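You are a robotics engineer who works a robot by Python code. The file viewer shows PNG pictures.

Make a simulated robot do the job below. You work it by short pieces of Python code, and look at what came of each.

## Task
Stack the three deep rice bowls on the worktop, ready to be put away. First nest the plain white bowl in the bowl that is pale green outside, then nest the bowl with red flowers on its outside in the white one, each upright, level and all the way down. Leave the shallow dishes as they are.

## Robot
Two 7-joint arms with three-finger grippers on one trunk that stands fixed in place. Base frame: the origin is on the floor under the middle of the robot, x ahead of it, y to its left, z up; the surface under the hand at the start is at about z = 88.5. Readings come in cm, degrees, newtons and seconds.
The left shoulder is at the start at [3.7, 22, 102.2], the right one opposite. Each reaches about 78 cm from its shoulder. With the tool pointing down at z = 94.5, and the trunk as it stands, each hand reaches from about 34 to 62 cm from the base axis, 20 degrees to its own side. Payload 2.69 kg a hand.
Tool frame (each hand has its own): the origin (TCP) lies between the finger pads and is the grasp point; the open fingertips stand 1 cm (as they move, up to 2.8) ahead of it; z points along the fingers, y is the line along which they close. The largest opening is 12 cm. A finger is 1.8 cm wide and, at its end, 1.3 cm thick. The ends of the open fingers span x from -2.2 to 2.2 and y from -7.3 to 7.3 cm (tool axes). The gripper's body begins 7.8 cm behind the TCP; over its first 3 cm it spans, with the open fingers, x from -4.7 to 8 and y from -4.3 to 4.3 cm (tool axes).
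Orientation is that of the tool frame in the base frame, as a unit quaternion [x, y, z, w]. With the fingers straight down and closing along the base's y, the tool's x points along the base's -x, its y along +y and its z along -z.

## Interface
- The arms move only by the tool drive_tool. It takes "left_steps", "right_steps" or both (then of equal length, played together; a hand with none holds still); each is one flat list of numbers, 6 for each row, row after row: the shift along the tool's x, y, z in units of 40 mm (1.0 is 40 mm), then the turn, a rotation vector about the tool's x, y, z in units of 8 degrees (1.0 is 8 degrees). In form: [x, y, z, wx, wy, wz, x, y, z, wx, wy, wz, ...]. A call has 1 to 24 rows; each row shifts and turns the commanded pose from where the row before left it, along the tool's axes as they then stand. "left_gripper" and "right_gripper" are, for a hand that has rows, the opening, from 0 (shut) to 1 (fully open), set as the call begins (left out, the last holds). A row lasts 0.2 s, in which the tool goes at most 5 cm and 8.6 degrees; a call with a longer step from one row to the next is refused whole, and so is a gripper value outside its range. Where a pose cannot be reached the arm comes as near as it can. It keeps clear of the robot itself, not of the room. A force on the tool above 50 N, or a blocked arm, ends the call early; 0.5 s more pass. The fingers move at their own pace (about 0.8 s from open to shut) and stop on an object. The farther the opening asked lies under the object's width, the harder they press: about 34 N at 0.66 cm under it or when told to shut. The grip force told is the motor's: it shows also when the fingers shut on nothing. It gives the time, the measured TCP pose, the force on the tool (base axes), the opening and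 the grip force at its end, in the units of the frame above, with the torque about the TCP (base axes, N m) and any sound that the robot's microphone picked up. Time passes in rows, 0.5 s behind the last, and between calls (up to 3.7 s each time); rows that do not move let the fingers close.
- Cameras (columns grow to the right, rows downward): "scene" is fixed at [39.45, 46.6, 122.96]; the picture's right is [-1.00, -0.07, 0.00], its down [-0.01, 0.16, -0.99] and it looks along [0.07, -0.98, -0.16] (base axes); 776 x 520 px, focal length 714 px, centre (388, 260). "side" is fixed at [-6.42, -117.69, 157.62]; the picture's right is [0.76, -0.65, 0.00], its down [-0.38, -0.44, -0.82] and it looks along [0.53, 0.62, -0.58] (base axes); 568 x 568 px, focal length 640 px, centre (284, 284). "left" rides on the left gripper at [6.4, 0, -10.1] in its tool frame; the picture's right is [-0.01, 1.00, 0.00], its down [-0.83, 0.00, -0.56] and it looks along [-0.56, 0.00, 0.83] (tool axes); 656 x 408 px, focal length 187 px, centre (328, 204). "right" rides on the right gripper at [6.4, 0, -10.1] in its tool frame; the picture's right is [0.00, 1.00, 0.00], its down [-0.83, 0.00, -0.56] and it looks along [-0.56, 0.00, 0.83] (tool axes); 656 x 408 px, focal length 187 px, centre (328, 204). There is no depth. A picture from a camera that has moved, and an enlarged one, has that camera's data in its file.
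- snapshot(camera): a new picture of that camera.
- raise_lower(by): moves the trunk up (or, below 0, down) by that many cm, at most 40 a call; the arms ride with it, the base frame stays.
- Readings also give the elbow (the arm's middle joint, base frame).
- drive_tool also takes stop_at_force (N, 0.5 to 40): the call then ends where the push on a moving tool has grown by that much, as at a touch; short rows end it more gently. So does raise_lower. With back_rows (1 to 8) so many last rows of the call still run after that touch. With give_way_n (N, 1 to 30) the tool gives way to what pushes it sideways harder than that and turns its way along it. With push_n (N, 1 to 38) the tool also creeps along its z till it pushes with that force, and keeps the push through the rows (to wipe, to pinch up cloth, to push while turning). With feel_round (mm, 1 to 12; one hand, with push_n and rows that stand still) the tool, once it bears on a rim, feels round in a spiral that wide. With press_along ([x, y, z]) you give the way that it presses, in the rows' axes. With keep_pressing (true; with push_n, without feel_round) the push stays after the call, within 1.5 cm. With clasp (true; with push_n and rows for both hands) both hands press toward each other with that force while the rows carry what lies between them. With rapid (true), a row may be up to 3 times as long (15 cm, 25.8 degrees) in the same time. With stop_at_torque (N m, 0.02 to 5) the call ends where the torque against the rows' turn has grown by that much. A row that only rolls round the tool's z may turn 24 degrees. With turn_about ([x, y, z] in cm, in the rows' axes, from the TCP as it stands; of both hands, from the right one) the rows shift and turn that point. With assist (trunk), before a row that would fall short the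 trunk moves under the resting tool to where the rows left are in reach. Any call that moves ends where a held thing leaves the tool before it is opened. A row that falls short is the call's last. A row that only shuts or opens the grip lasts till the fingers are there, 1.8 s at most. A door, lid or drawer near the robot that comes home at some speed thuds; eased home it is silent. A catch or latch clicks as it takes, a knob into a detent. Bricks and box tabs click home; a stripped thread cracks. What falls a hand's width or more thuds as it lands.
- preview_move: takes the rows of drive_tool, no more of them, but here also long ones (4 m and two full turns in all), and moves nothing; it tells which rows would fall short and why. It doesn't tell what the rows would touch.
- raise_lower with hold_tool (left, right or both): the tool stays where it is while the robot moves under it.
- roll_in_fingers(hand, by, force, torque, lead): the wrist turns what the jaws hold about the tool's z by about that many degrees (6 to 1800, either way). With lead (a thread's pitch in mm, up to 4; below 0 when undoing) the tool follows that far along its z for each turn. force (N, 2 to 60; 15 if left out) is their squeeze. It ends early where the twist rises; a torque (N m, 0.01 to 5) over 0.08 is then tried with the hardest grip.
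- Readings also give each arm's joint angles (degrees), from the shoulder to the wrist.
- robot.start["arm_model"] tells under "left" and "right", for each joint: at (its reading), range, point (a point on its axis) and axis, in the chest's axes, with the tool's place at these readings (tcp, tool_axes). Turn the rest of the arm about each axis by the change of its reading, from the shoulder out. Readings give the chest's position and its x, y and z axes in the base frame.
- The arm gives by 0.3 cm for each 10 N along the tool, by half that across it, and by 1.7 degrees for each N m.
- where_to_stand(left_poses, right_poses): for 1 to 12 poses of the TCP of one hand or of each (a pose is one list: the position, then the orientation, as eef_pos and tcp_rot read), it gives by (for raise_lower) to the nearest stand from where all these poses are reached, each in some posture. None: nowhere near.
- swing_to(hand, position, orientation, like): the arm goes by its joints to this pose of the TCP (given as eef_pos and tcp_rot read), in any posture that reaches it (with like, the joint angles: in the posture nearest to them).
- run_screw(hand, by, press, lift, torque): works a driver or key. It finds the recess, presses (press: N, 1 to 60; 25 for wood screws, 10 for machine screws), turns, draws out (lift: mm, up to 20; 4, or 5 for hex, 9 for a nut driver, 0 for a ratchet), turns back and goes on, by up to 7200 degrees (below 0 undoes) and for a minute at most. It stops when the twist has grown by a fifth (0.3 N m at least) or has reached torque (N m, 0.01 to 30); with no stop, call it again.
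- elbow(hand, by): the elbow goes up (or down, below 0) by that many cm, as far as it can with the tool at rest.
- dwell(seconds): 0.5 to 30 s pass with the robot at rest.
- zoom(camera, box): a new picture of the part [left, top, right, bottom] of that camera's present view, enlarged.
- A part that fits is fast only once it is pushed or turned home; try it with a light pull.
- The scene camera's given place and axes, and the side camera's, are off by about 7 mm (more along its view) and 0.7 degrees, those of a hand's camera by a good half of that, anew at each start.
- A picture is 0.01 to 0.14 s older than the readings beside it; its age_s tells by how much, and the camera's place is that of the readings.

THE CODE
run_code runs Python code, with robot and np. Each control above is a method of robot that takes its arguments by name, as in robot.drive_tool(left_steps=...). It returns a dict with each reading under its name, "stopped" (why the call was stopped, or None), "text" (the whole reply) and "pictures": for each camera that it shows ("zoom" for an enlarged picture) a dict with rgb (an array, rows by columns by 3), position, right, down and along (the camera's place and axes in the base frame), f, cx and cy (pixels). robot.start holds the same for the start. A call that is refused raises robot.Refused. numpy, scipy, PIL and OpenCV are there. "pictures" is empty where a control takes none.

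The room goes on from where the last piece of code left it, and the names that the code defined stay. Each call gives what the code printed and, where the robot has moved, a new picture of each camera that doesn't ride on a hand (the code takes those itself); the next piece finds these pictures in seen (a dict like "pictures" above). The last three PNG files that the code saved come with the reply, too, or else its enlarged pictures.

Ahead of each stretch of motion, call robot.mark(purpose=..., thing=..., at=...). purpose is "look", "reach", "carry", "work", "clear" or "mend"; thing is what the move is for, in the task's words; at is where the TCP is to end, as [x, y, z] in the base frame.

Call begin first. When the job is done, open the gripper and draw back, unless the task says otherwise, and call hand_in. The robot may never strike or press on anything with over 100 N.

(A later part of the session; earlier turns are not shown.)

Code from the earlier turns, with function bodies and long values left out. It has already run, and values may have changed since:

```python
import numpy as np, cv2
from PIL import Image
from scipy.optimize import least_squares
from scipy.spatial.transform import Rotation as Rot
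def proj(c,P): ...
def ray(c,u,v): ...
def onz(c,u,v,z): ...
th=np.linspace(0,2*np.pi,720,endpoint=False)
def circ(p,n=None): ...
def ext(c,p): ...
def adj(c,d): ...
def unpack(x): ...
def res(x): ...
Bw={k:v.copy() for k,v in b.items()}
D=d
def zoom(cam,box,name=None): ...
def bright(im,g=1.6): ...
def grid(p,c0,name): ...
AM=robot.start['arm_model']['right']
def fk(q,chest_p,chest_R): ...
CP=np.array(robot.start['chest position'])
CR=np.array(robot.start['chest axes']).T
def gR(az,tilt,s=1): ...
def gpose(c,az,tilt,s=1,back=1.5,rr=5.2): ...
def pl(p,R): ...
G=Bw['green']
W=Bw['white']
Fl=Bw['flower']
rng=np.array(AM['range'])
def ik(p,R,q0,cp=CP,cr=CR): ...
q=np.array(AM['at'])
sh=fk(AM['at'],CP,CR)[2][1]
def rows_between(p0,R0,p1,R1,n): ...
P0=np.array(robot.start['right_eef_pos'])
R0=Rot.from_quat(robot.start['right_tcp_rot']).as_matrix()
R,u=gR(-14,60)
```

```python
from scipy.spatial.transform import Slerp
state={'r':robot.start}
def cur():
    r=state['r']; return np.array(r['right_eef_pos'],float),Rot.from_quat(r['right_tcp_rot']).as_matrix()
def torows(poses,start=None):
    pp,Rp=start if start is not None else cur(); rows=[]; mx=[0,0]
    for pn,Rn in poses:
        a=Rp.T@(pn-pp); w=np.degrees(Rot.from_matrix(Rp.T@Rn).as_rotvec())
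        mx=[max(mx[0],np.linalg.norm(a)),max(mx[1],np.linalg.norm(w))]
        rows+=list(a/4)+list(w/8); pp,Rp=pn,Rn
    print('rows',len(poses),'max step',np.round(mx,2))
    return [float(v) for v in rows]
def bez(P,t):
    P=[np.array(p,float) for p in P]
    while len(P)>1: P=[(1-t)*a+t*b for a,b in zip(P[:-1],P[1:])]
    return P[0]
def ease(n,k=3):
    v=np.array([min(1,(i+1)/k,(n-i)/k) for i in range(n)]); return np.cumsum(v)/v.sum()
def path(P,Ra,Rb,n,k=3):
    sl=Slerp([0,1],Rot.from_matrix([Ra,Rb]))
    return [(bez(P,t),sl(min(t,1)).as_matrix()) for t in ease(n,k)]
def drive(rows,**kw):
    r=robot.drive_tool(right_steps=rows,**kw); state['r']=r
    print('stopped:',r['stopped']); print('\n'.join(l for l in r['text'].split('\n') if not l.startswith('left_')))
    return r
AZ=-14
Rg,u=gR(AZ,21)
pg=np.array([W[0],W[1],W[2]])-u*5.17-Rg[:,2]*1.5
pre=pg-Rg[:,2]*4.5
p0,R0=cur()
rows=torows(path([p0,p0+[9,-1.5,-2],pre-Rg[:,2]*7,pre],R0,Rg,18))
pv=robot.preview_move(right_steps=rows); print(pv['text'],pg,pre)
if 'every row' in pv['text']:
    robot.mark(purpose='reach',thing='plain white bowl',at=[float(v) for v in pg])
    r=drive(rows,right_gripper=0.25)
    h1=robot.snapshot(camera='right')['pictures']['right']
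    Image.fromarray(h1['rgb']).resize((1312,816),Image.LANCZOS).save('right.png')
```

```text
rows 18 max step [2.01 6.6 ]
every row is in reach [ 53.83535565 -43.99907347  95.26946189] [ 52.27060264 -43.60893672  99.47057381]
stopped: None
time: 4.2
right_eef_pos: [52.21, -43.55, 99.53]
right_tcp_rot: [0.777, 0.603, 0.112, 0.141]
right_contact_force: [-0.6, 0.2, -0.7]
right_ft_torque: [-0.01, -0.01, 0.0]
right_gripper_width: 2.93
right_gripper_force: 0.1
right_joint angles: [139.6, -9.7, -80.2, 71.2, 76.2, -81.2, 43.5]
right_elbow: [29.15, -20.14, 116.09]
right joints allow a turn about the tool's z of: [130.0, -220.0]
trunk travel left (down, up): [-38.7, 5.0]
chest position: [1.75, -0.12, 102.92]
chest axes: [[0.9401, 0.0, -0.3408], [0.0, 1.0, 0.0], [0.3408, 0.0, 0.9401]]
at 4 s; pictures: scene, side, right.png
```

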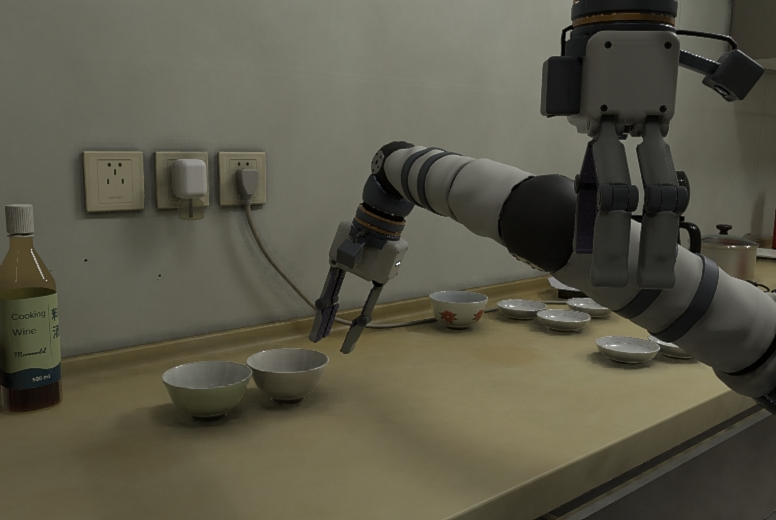

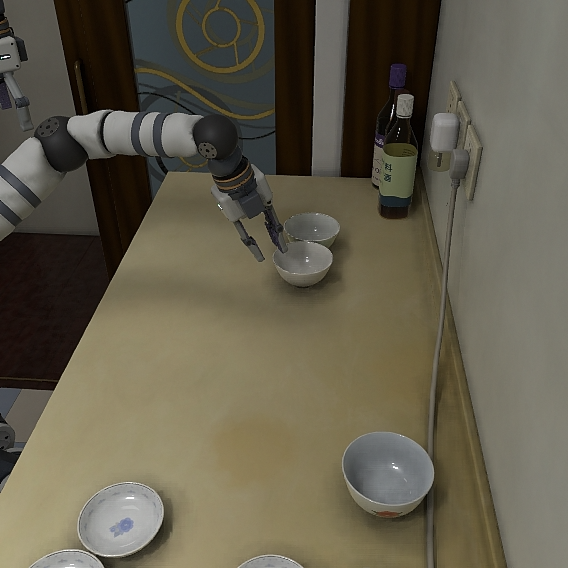

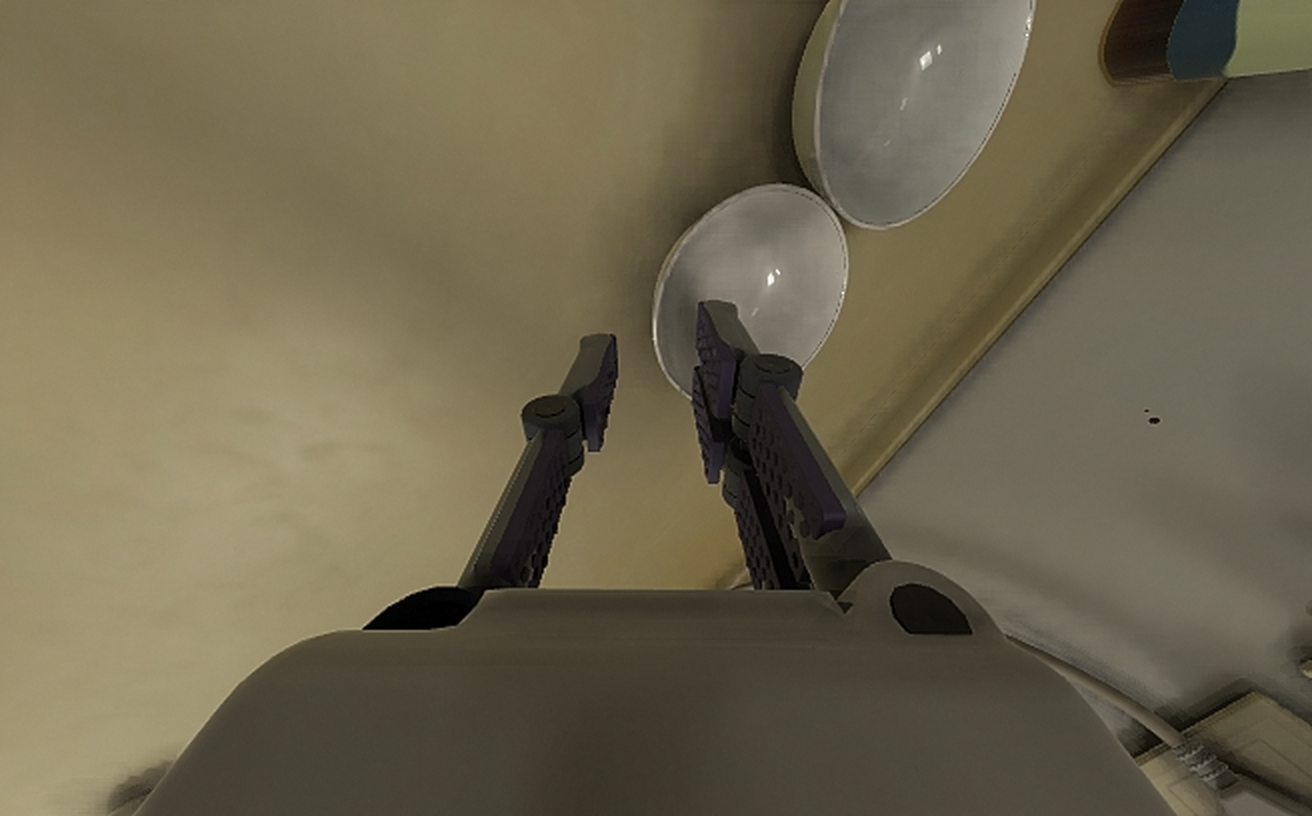

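```python
def tips(w,tz=2.8,L=3.0):
    segs=[]
    for (xa,xb,sy) in ((-0.9,0.9,-1),(0.4,2.2,1),(-2.2,-0.4,1)):
        y=sy*w/2
        segs.append(np.array([[xa,y,tz-L],[xa,y,tz],[xb,y,tz],[xb,y,tz-L]]))
    return segs
def overlay(p,dd,name,rims=(),w=None,tz=2.8,g=1.6,pose=None):
    c=adj(p,dd); im=cv2.resize(bright(p['rgb'],g),None,fx=2,fy=2,interpolation=cv2.INTER_CUBIC)
    P,R=pose if pose is not None else cur()
    if w is not None:
        for s_ in tips(w,tz):
            q=proj(c,P+s_@R.T)*2; cv2.polylines(im,[q.round().astype(np.int32)],False,(255,255,0),1)
    for rm in rims:
        pts=circ(rm) if np.ndim(rm)==1 else rm
        for a in (proj(c,pts[::8])*2).round().astype(int): cv2.circle(im,tuple(int(v) for v in a),1,(255,0,0),-1)
    Image.fromarray(im).save(name)
a1=zoom('scene',[245,295,375,382]); a2=zoom('side',[235,200,345,310]); a3=zoom('right',[270,70,490,207])
overlay(a1,D['scene'],'a1.png',[W,G],2.93); overlay(a2,D['side'],'a2.png',[W,G],2.93); overlay(a3,np.zeros(6),'a3.png',[W,G],2.93)
```

```text
at 4 s; pictures: a1.png, a2.png, a3.png
```

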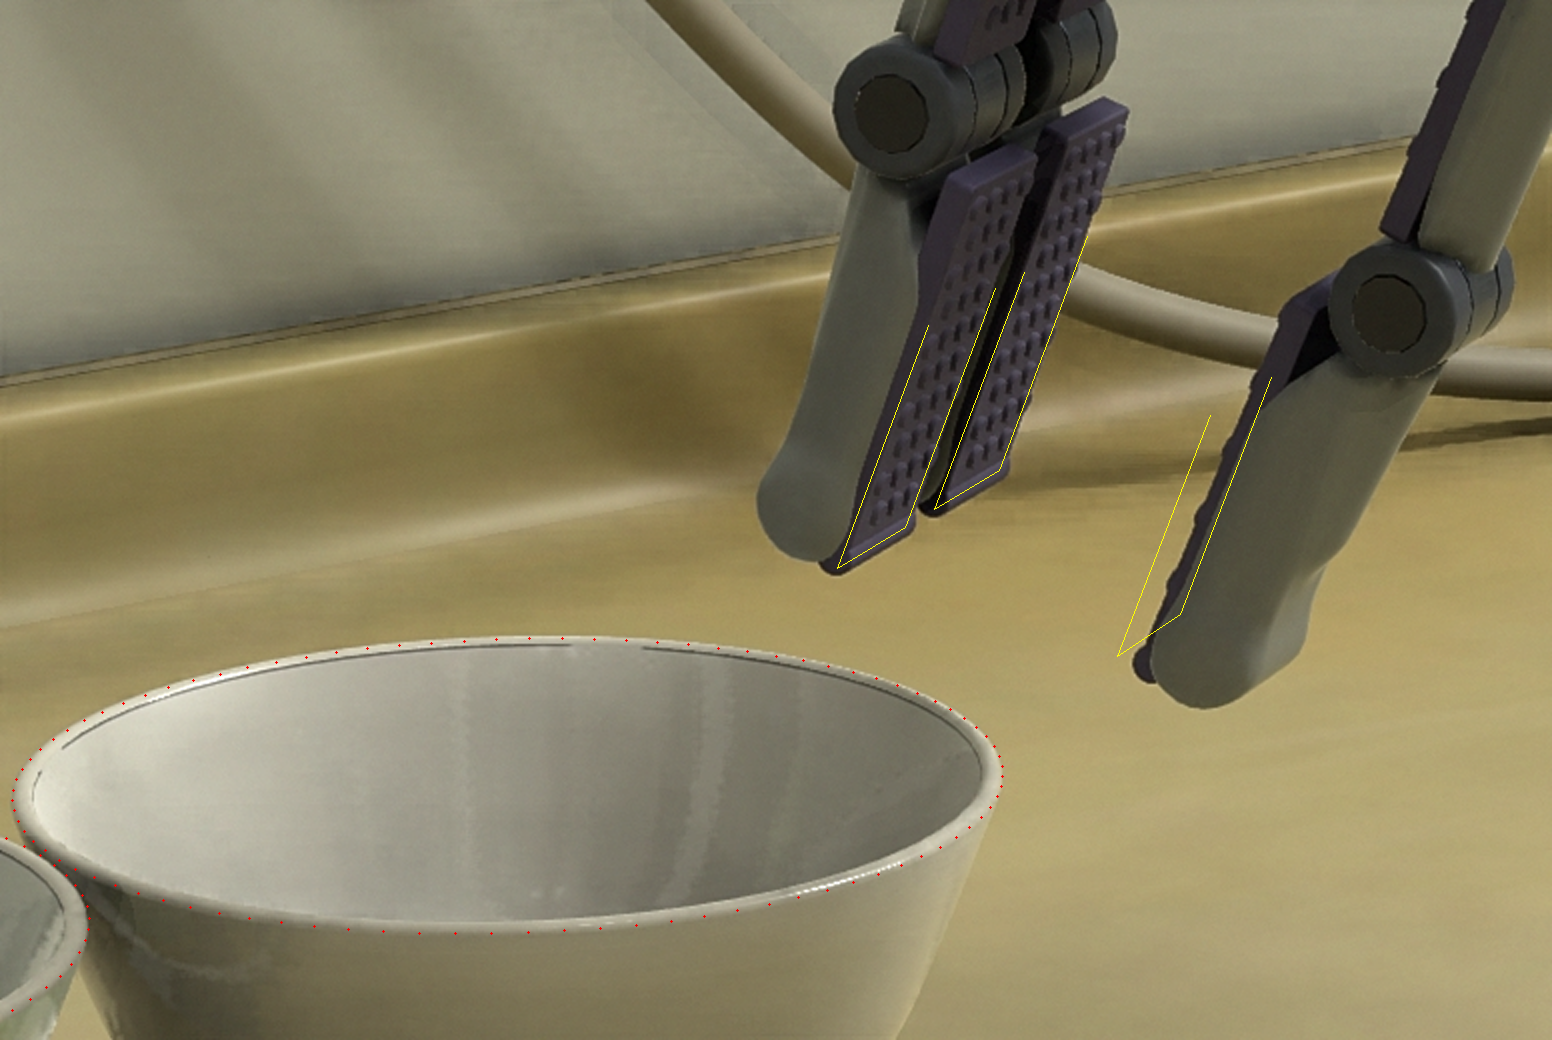

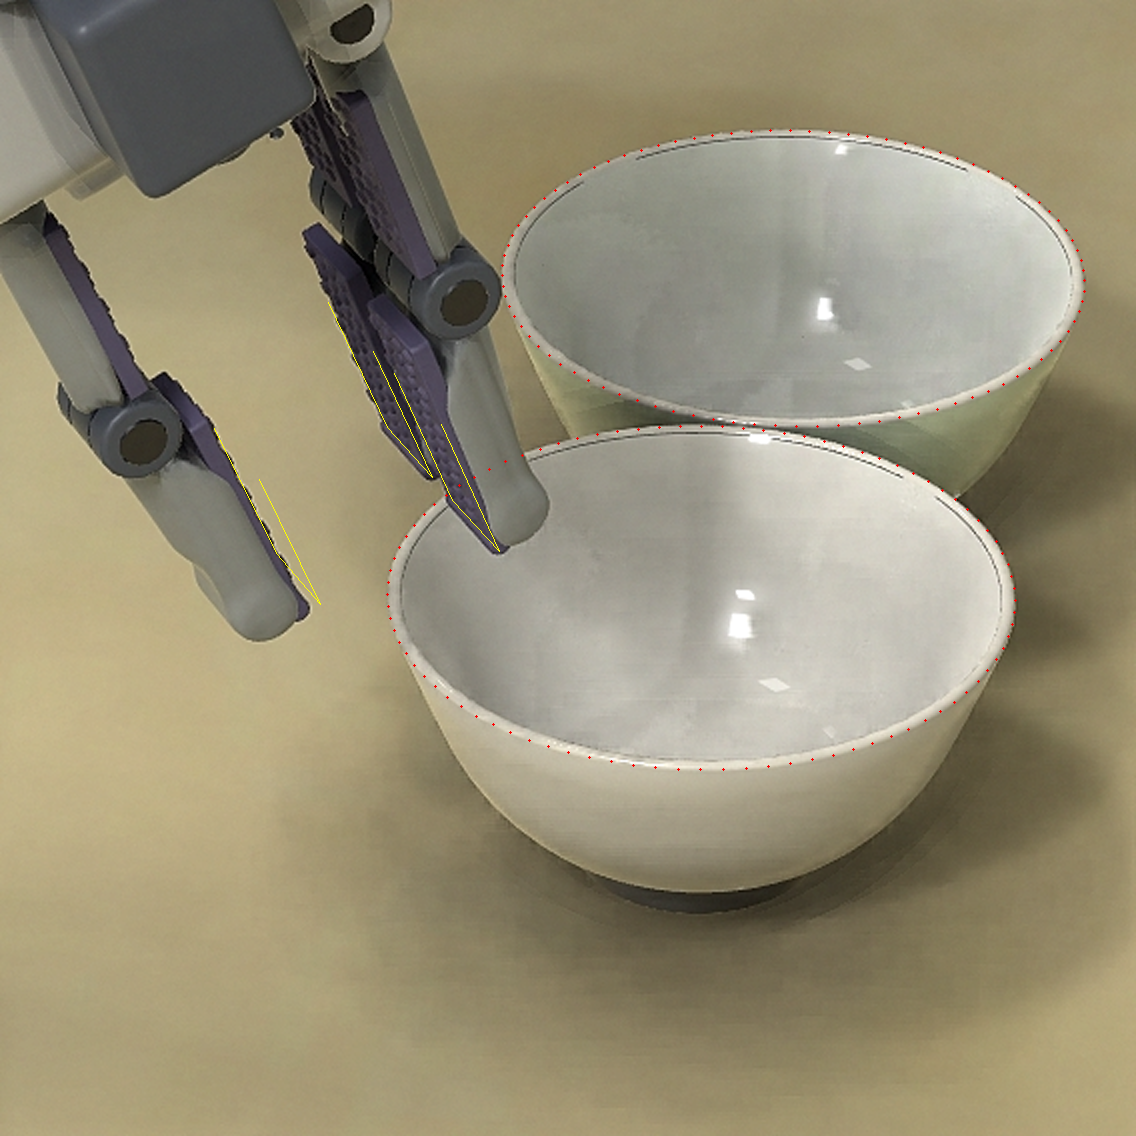

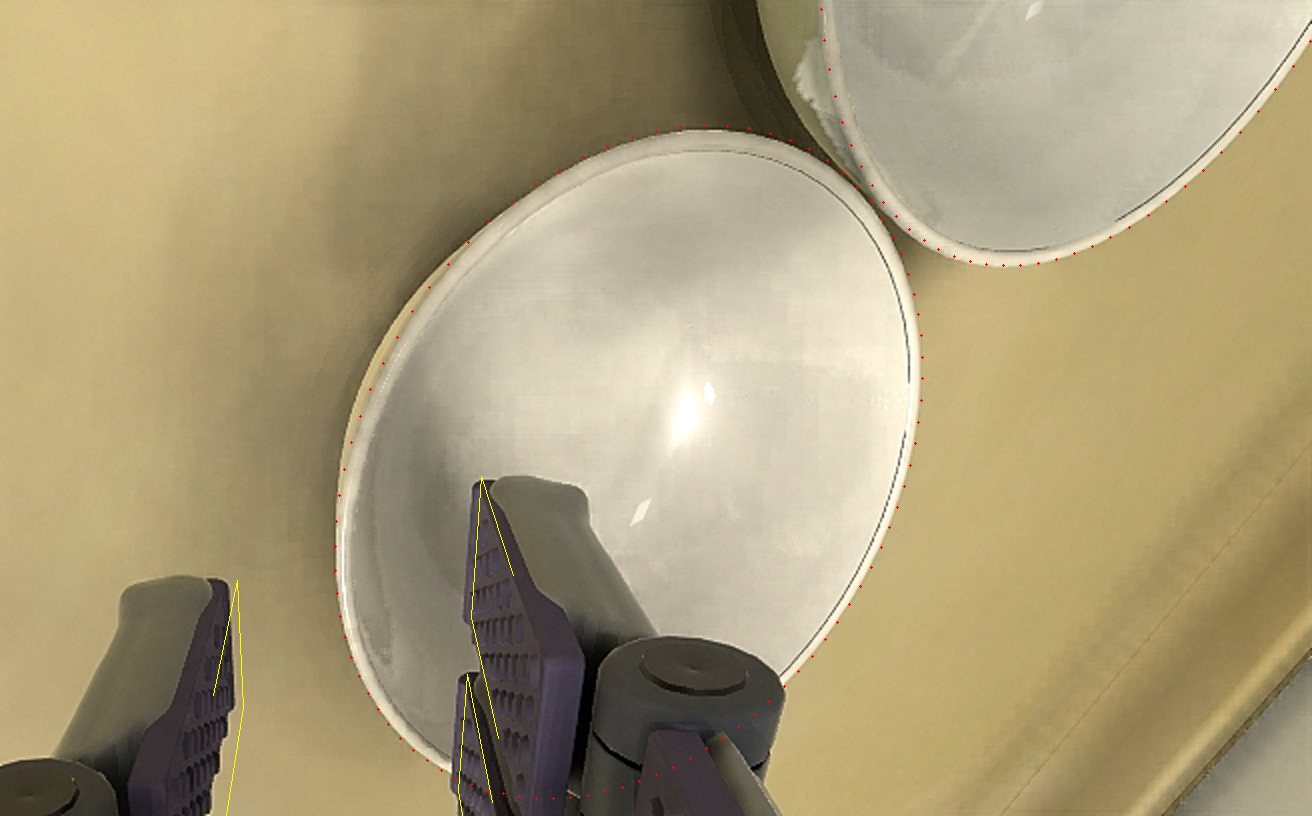

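```python
pg=np.array([W[0],W[1],W[2]])-u*5.17-Rg[:,2]*1.75+Rg[:,1]*0.1
p0,R0=cur()
robot.mark(purpose='reach',thing='plain white bowl',at=[float(v) for v in pg])
r=drive(torows(path([p0,pg],R0,Rg,5,2)))
r=drive([0.0]*6,right_gripper=0.0)
print(pg)
a1=zoom('scene',[235,315,365,402]); a3=zoom('right',[270,70,490,207])
overlay(a1,D['scene'],'a1.png',[W,G],r['right_gripper_width']); overlay(a3,np.zeros(6),'a3.png',[W,G],r['right_gripper_width'])
```

```text
rows 5 max step [1.08 0.12]
stopped: None
time: 5.5
right_eef_pos: [53.98, -44.01, 95.52]
right_tcp_rot: [0.772, 0.608, 0.113, 0.145]
right_contact_force: [-0.4, 0.1, -0.9]
right_ft_torque: [0.0, 0.0, -0.02]
right_gripper_width: 2.93
right_gripper_force: 0.1
right_joint angles: [135.9, -8.5, -77.0, 70.2, 78.4, -76.2, 42.9]
right_elbow: [30.1, -20.43, 114.21]
right joints allow a turn about the tool's z of: [130.0, -220.0]
trunk travel left (down, up): [-38.7, 5.0]
chest position: [1.76, -0.12, 102.92]
chest axes: [[0.9401, 0.0, -0.341], [0.0, 1.0, 0.0], [0.341, 0.0, 0.9401]]
stopped: None
time: 6.3
right_eef_pos: [53.97, -44.02, 95.5]
right_tcp_rot: [0.772, 0.608, 0.114, 0.145]
right_contact_force: [-0.8, 0.4, 0.0]
right_mean force: [-0.12, -0.02, 0.02]
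right_ft_torque: [0.06, 0.03, -0.02]
right_gripper_width: 0.74
right_gripper_force: 33.6
right_joint angles: [135.9, -8.4, -77.0, 70.2, 78.3, -76.2, 42.9]
right_elbow: [30.1, -20.43, 114.21]
right joints allow a turn about the tool's z of: [130.0, -220.0]
trunk travel left (down, up): [-38.7, 5.0]
chest position: [1.76, -0.12, 102.92]
chest axes: [[0.94, 0.0, -0.341], [0.0, 1.0, 0.0], [0.341, 0.0, 0.94]]
[ 53.83900984 -43.99998456  95.53869379]
at 6 s; pictures: scene, side, a1.png, a3.png
```

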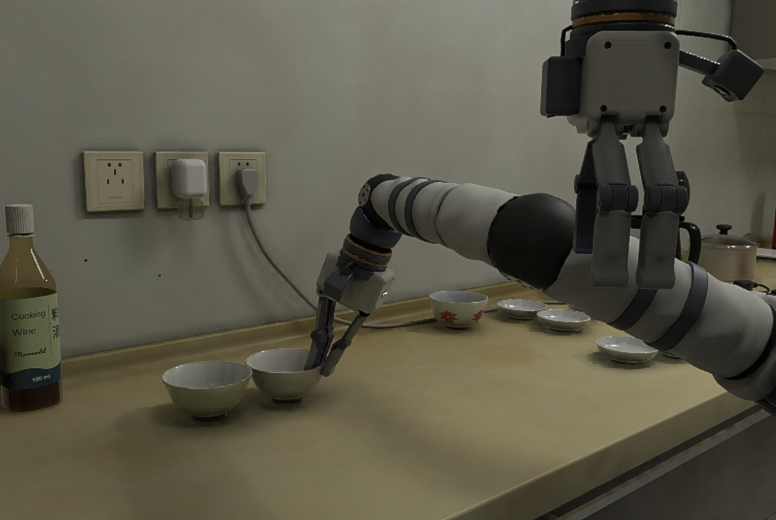

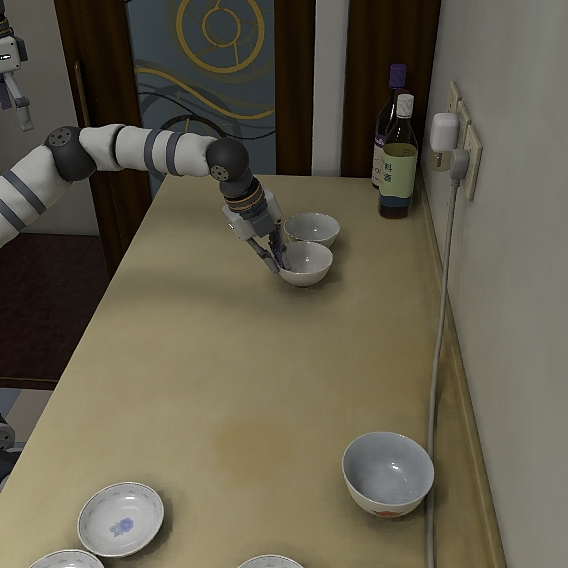

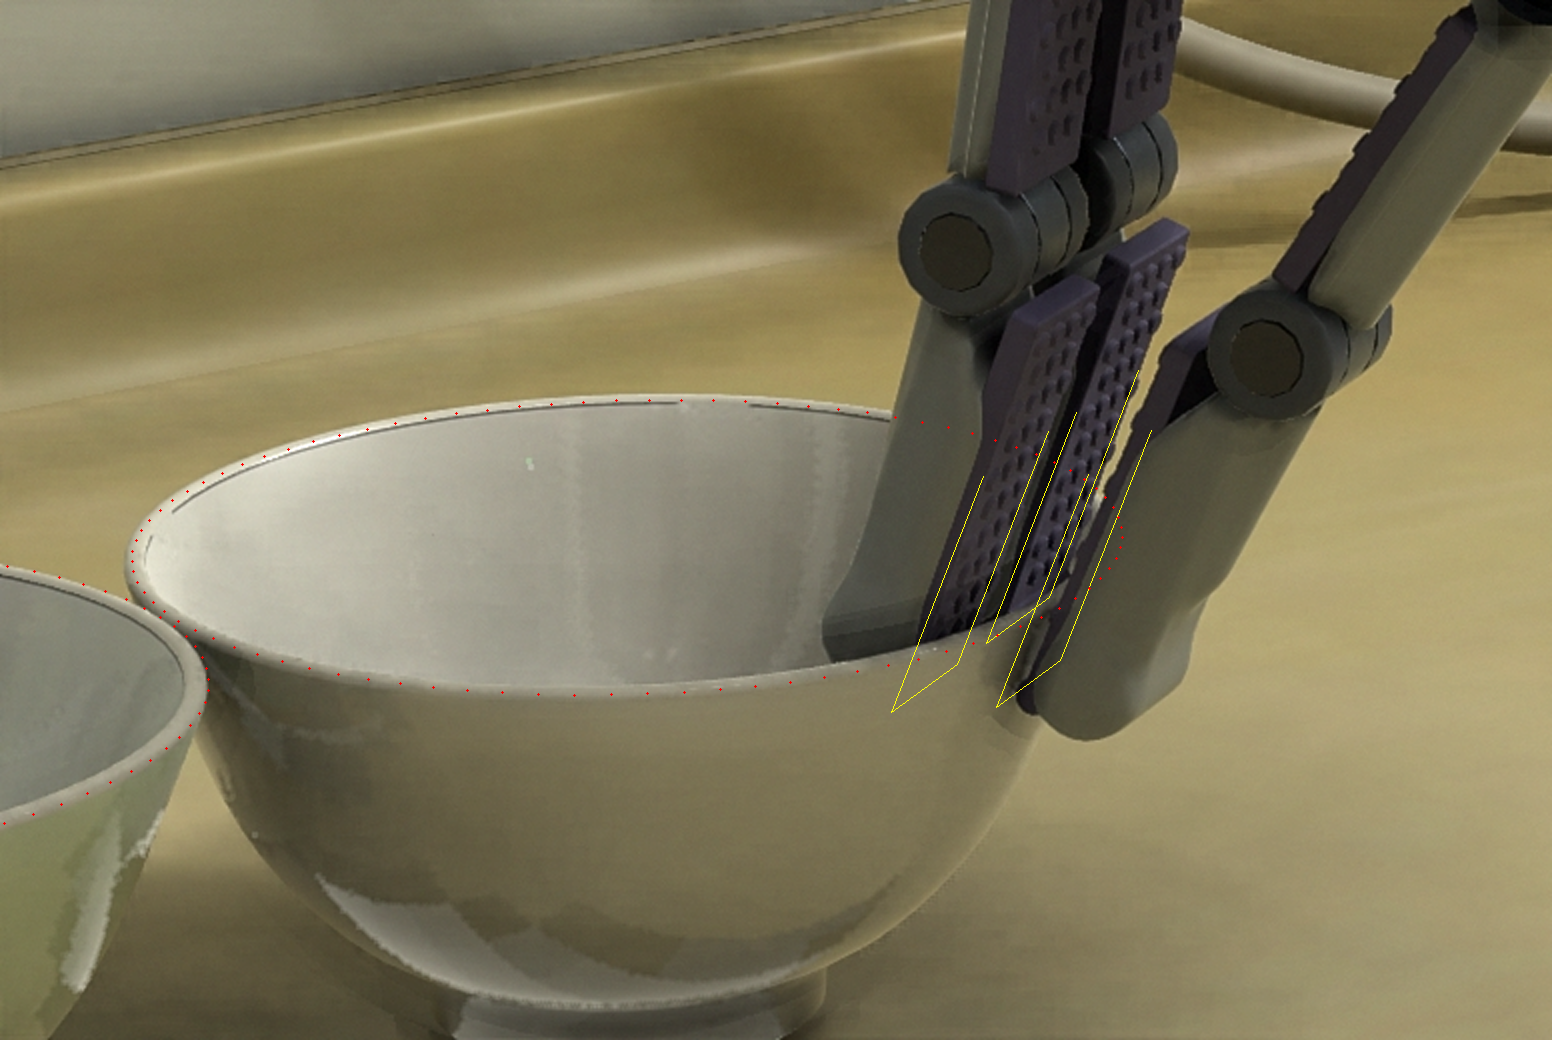

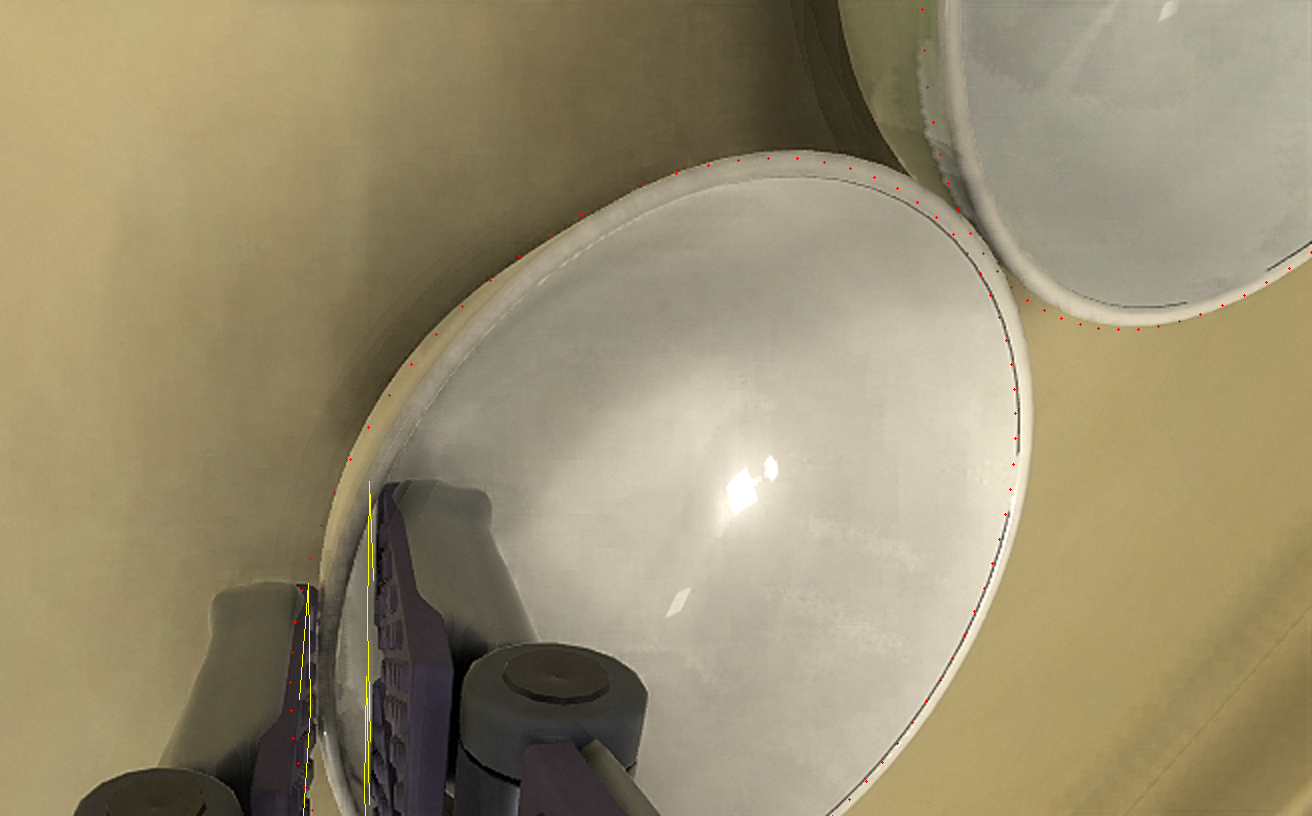

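```python
p0,R0=cur()
Rl,_=gR(AZ,23)
pl1=p0+[1.2,1.0,7.0]
robot.mark(purpose='carry',thing='plain white bowl',at=[float(v) for v in (np.array([G[0],G[1],G[2]+1.2])+(pg-W[:3]))])
r=drive(torows(path([p0,p0+[-0.2,-0.2,4.5],pl1],R0,Rl,7,2)))
P,R=cur()
# expected rim in the hand
Wt=R0.T@(np.array([W[0]+0.06,W[1]+0.03,W[2]+0.03])-p0); Nt=R0.T@np.array([0,0,1.])
def ring(c,n,r):
    n=n/np.linalg.norm(n); a=np.cross([0,1,0],n); a/=np.linalg.norm(a); b_=np.cross(n,a)
    return c+r*(np.outer(np.cos(th),a)+np.outer(np.sin(th),b_))
rg=ring(P+R@Wt,R@Nt,5.54)
a1=zoom('scene',[215,270,355,364]); a2=zoom('side',[250,170,360,280]); a3=zoom('right',[270,70,490,207])
overlay(a1,D['scene'],'a1.png',[rg,G]); overlay(a2,D['side'],'a2.png',[rg,G]); overlay(a3,np.zeros(6),'a3.png',[rg,G])
```

```text
rows 7 max step [1.39 0.3 ]
stopped: None
time: 8.0
right_eef_pos: [55.13, -43.16, 102.39]
right_tcp_rot: [0.774, 0.602, 0.119, 0.157]
right_contact_force: [0.0, 0.4, -1.2]
right_ft_torque: [0.07, 0.09, 0.0]
right_gripper_width: 0.74
right_gripper_force: 33.8
right_joint angles: [140.2, -6.6, -80.4, 59.5, 75.1, -82.4, 51.6]
right_elbow: [29.03, -21.43, 116.68]
right joints allow a turn about the tool's z of: [120.0, -230.0]
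trunk travel left (down, up): [-38.7, 5.0]
chest position: [1.76, -0.13, 102.96]
chest axes: [[0.9404, 0.0, -0.3401], [0.0, 1.0, 0.0001], [0.3401, -0.0001, 0.9404]]
at 8 s; pictures: scene, side, a1.png, a2.png, a3.png
```

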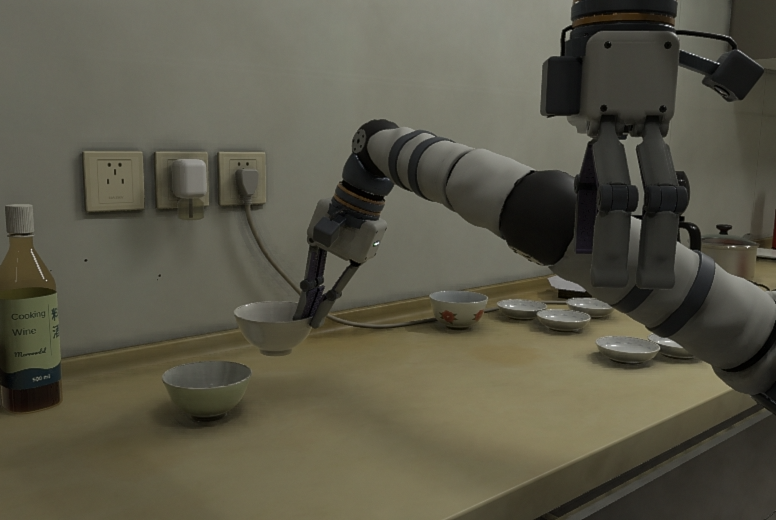

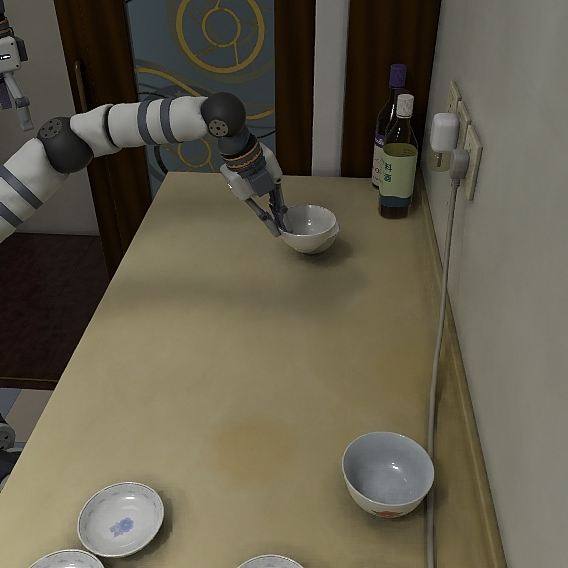

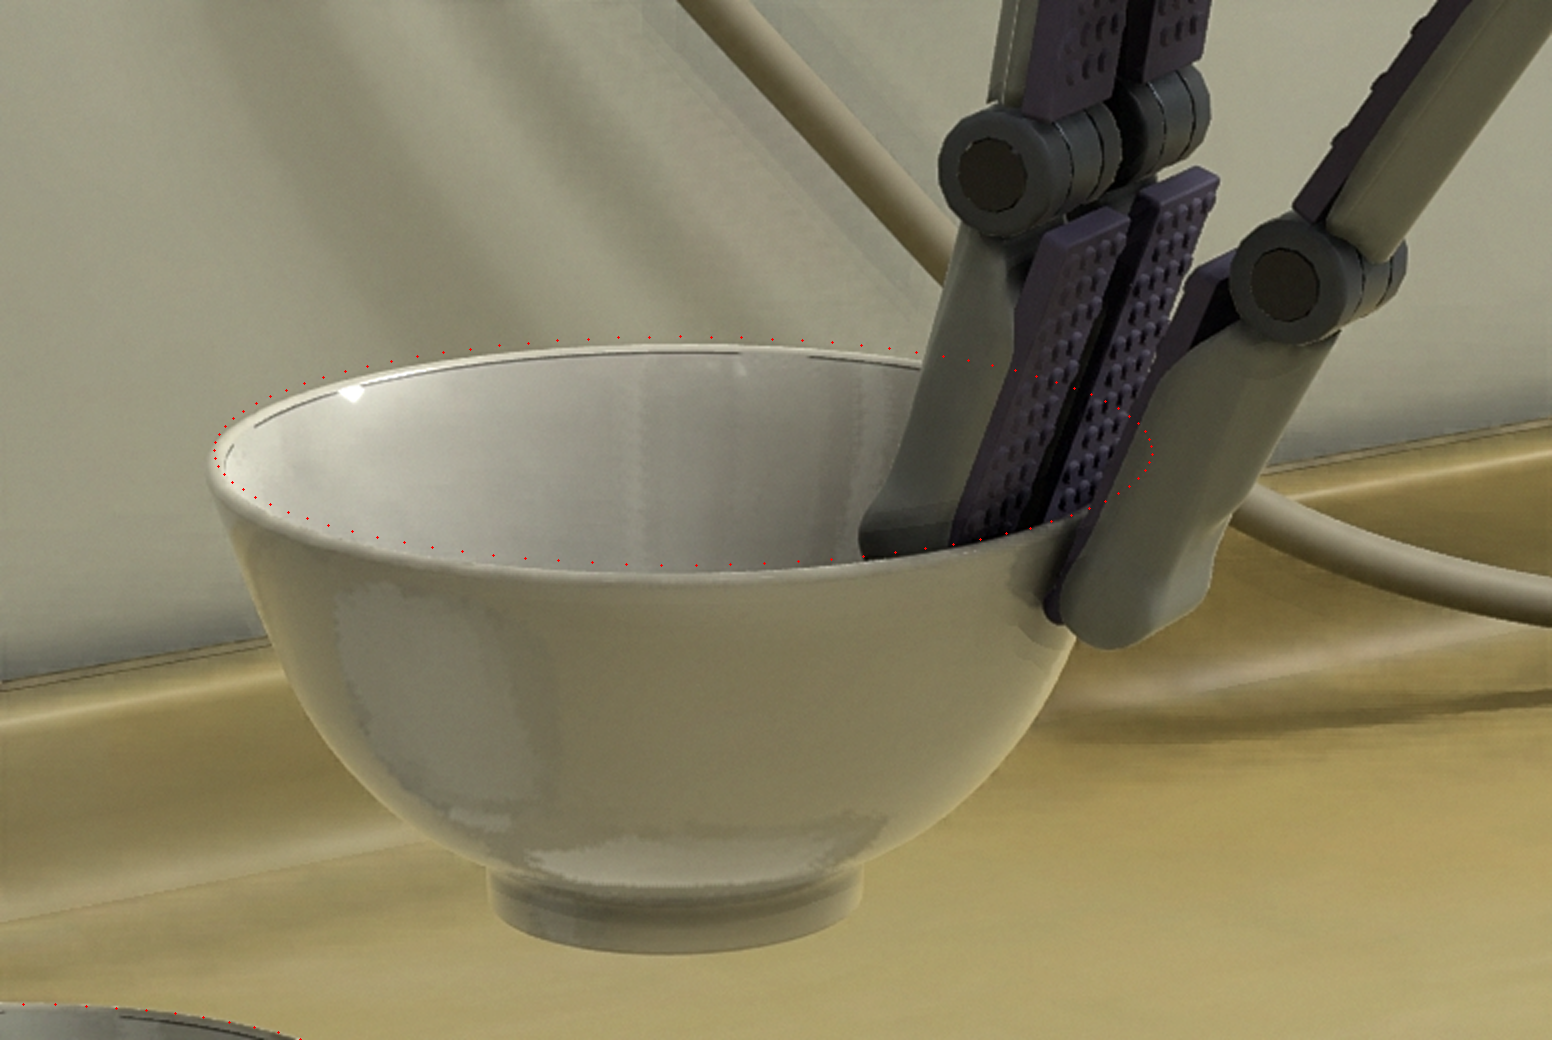

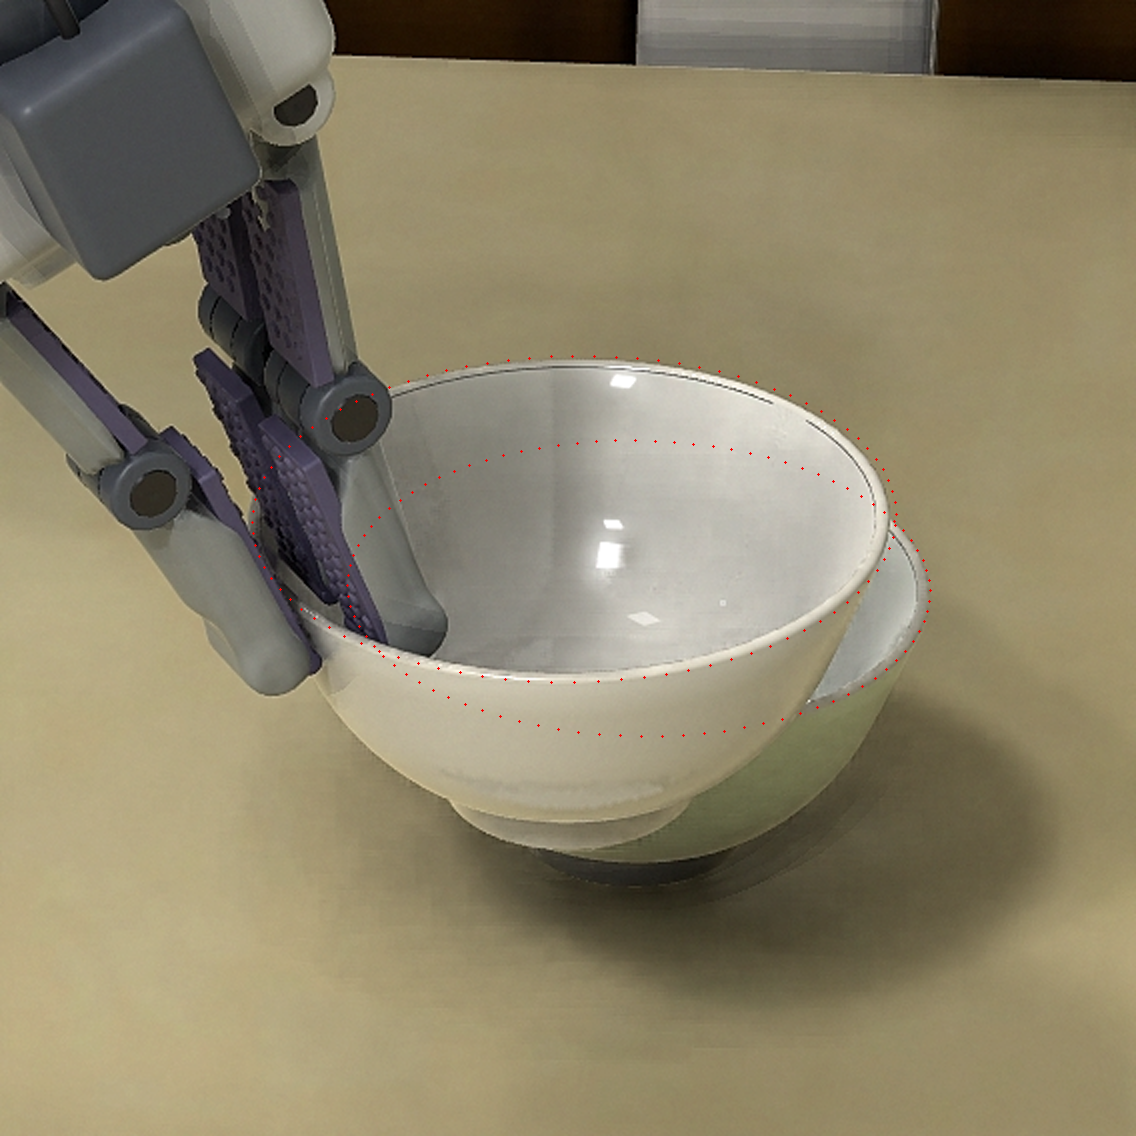

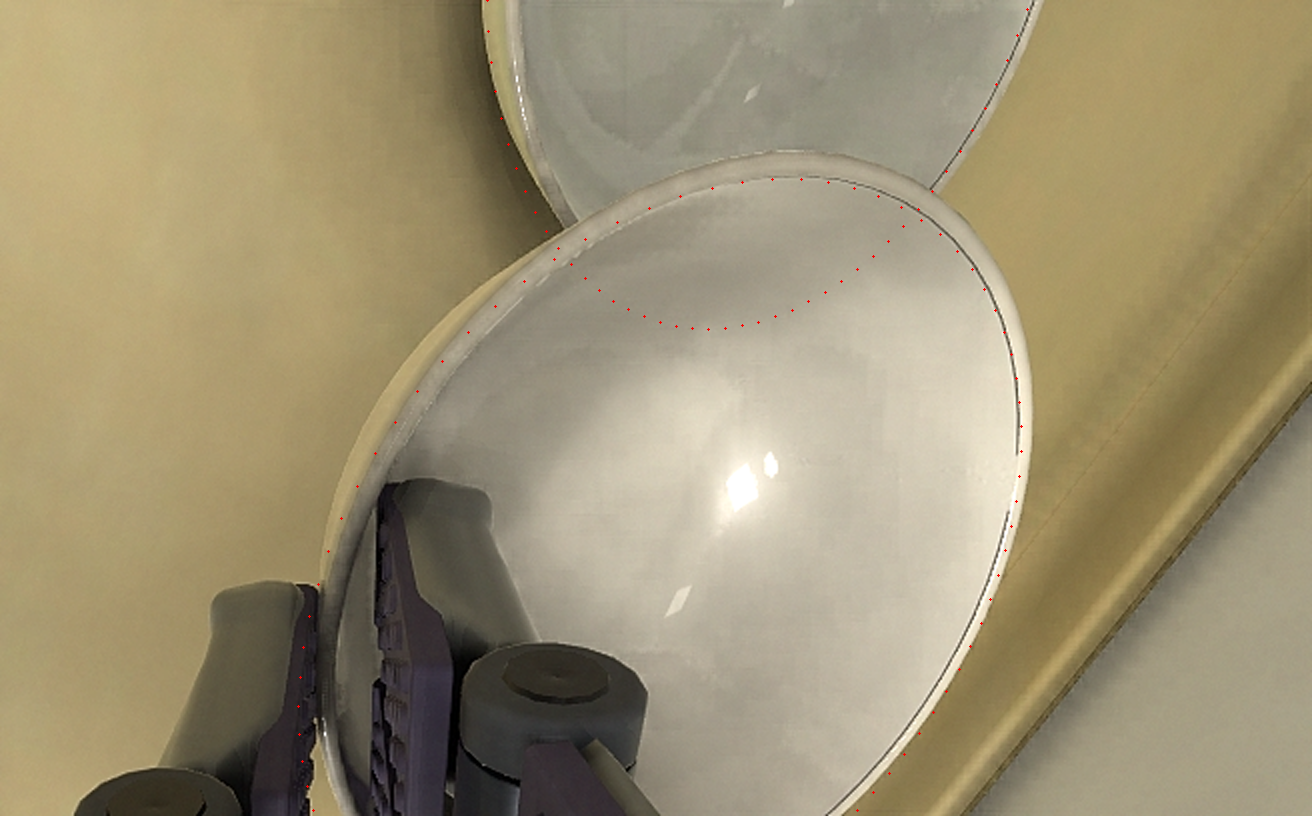

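```python
P,R=cur()
Wnow=P+R@Wt+np.array([0.07,0.2,-0.12]); Wt2=R.T@(Wnow-P)
print(Wnow, np.degrees(np.arccos(-R[2,2])))
Rf,_=gR(AZ,21.3)
end=np.array([G[0],G[1],G[2]+1.1+1.0])
ts=ease(14,3); poses=[]
sl=Slerp([0,1],Rot.from_matrix([R,Rf]))
for t in ts:
    c=bez([Wnow,np.array([G[0]-1.5,G[1]-1.2,101.3]),np.array([G[0],G[1],101.0]),end],t)
    Rr=sl(min(t,1)).as_matrix()@Rot.from_rotvec([-np.radians(2.5)*np.sin(np.pi*t),0,0]).as_matrix()
    p=c-Rr@Wt2; poses.append((p,Rr))
    print(np.round([np.linalg.norm(c[:2]-G[:2]),c[2]-G[2]-1.1,np.degrees(np.arccos(-Rr[2,2])),np.linalg.norm(p-Rr[:,2]*22.05-sh)],2))
rows=torows(poses); pv=robot.preview_move(right_steps=rows); print(pv['text'])
if 'every row' in pv['text']:
    r=drive(rows); print(poses[-1][0])
    a1=zoom('scene',[145,325,285,419]); a2=zoom('side',[262,170,362,270]); a3=zoom('right',[270,70,490,207])
    rg=circ([*end,5.54])
    overlay(a1,D['scene'],'a1.png',[rg,G]); overlay(a2,D['side'],'a2.png',[rg,G]); overlay(a3,np.zeros(6),'a3.png',[rg,G])
```

```text
[ 60.68162278 -44.37696589 100.81265902] 22.72012214267049
[ 8.93  5.86 22.9  51.64]
[ 7.77  5.93 23.25 52.02]
[ 6.2   5.98 23.73 52.54]
[ 4.84  5.98 24.13 53.01]
[ 3.69  5.9  24.41 53.43]
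[ 2.71  5.74 24.54 53.81]
[ 1.92  5.47 24.51 54.15]
[ 1.28  5.09 24.31 54.45]
[ 0.78  4.59 23.94 54.71]
[ 0.42  3.94 23.42 54.91]
[ 0.18  3.13 22.79 55.06]
[4.000e-02 2.160e+00 2.207e+01 5.515e+01]
[ 0.    1.41 21.56 55.17]
[ 0.    1.   21.3  55.17]
rows 14 max step [1.56 0.72]
every row is in reach
stopped: None
time: 11.2
right_eef_pos: [62.46, -36.95, 97.84]
right_tcp_rot: [0.775, 0.604, 0.116, 0.146]
right_contact_force: [0.6, 0.2, -1.6]
right_ft_torque: [0.01, 0.08, -0.02]
right_gripper_width: 0.74
right_gripper_force: 33.7
right_joint angles: [131.6, -3.1, -76.3, 36.2, 74.2, -80.0, 71.6]
right_elbow: [30.96, -23.35, 112.41]
right joints allow a turn about the tool's z of: [100.0, -240.0]
trunk travel left (down, up): [-38.7, 5.0]
chest position: [1.76, -0.12, 102.96]
chest axes: [[0.9404, 0.0, -0.3401], [0.0, 1.0, 0.0], [0.3401, 0.0, 0.9404]]
[ 62.55935144 -37.15478072  97.70480015]
at 11 s; pictures: scene, side, a1.png, a2.png, a3.png
```

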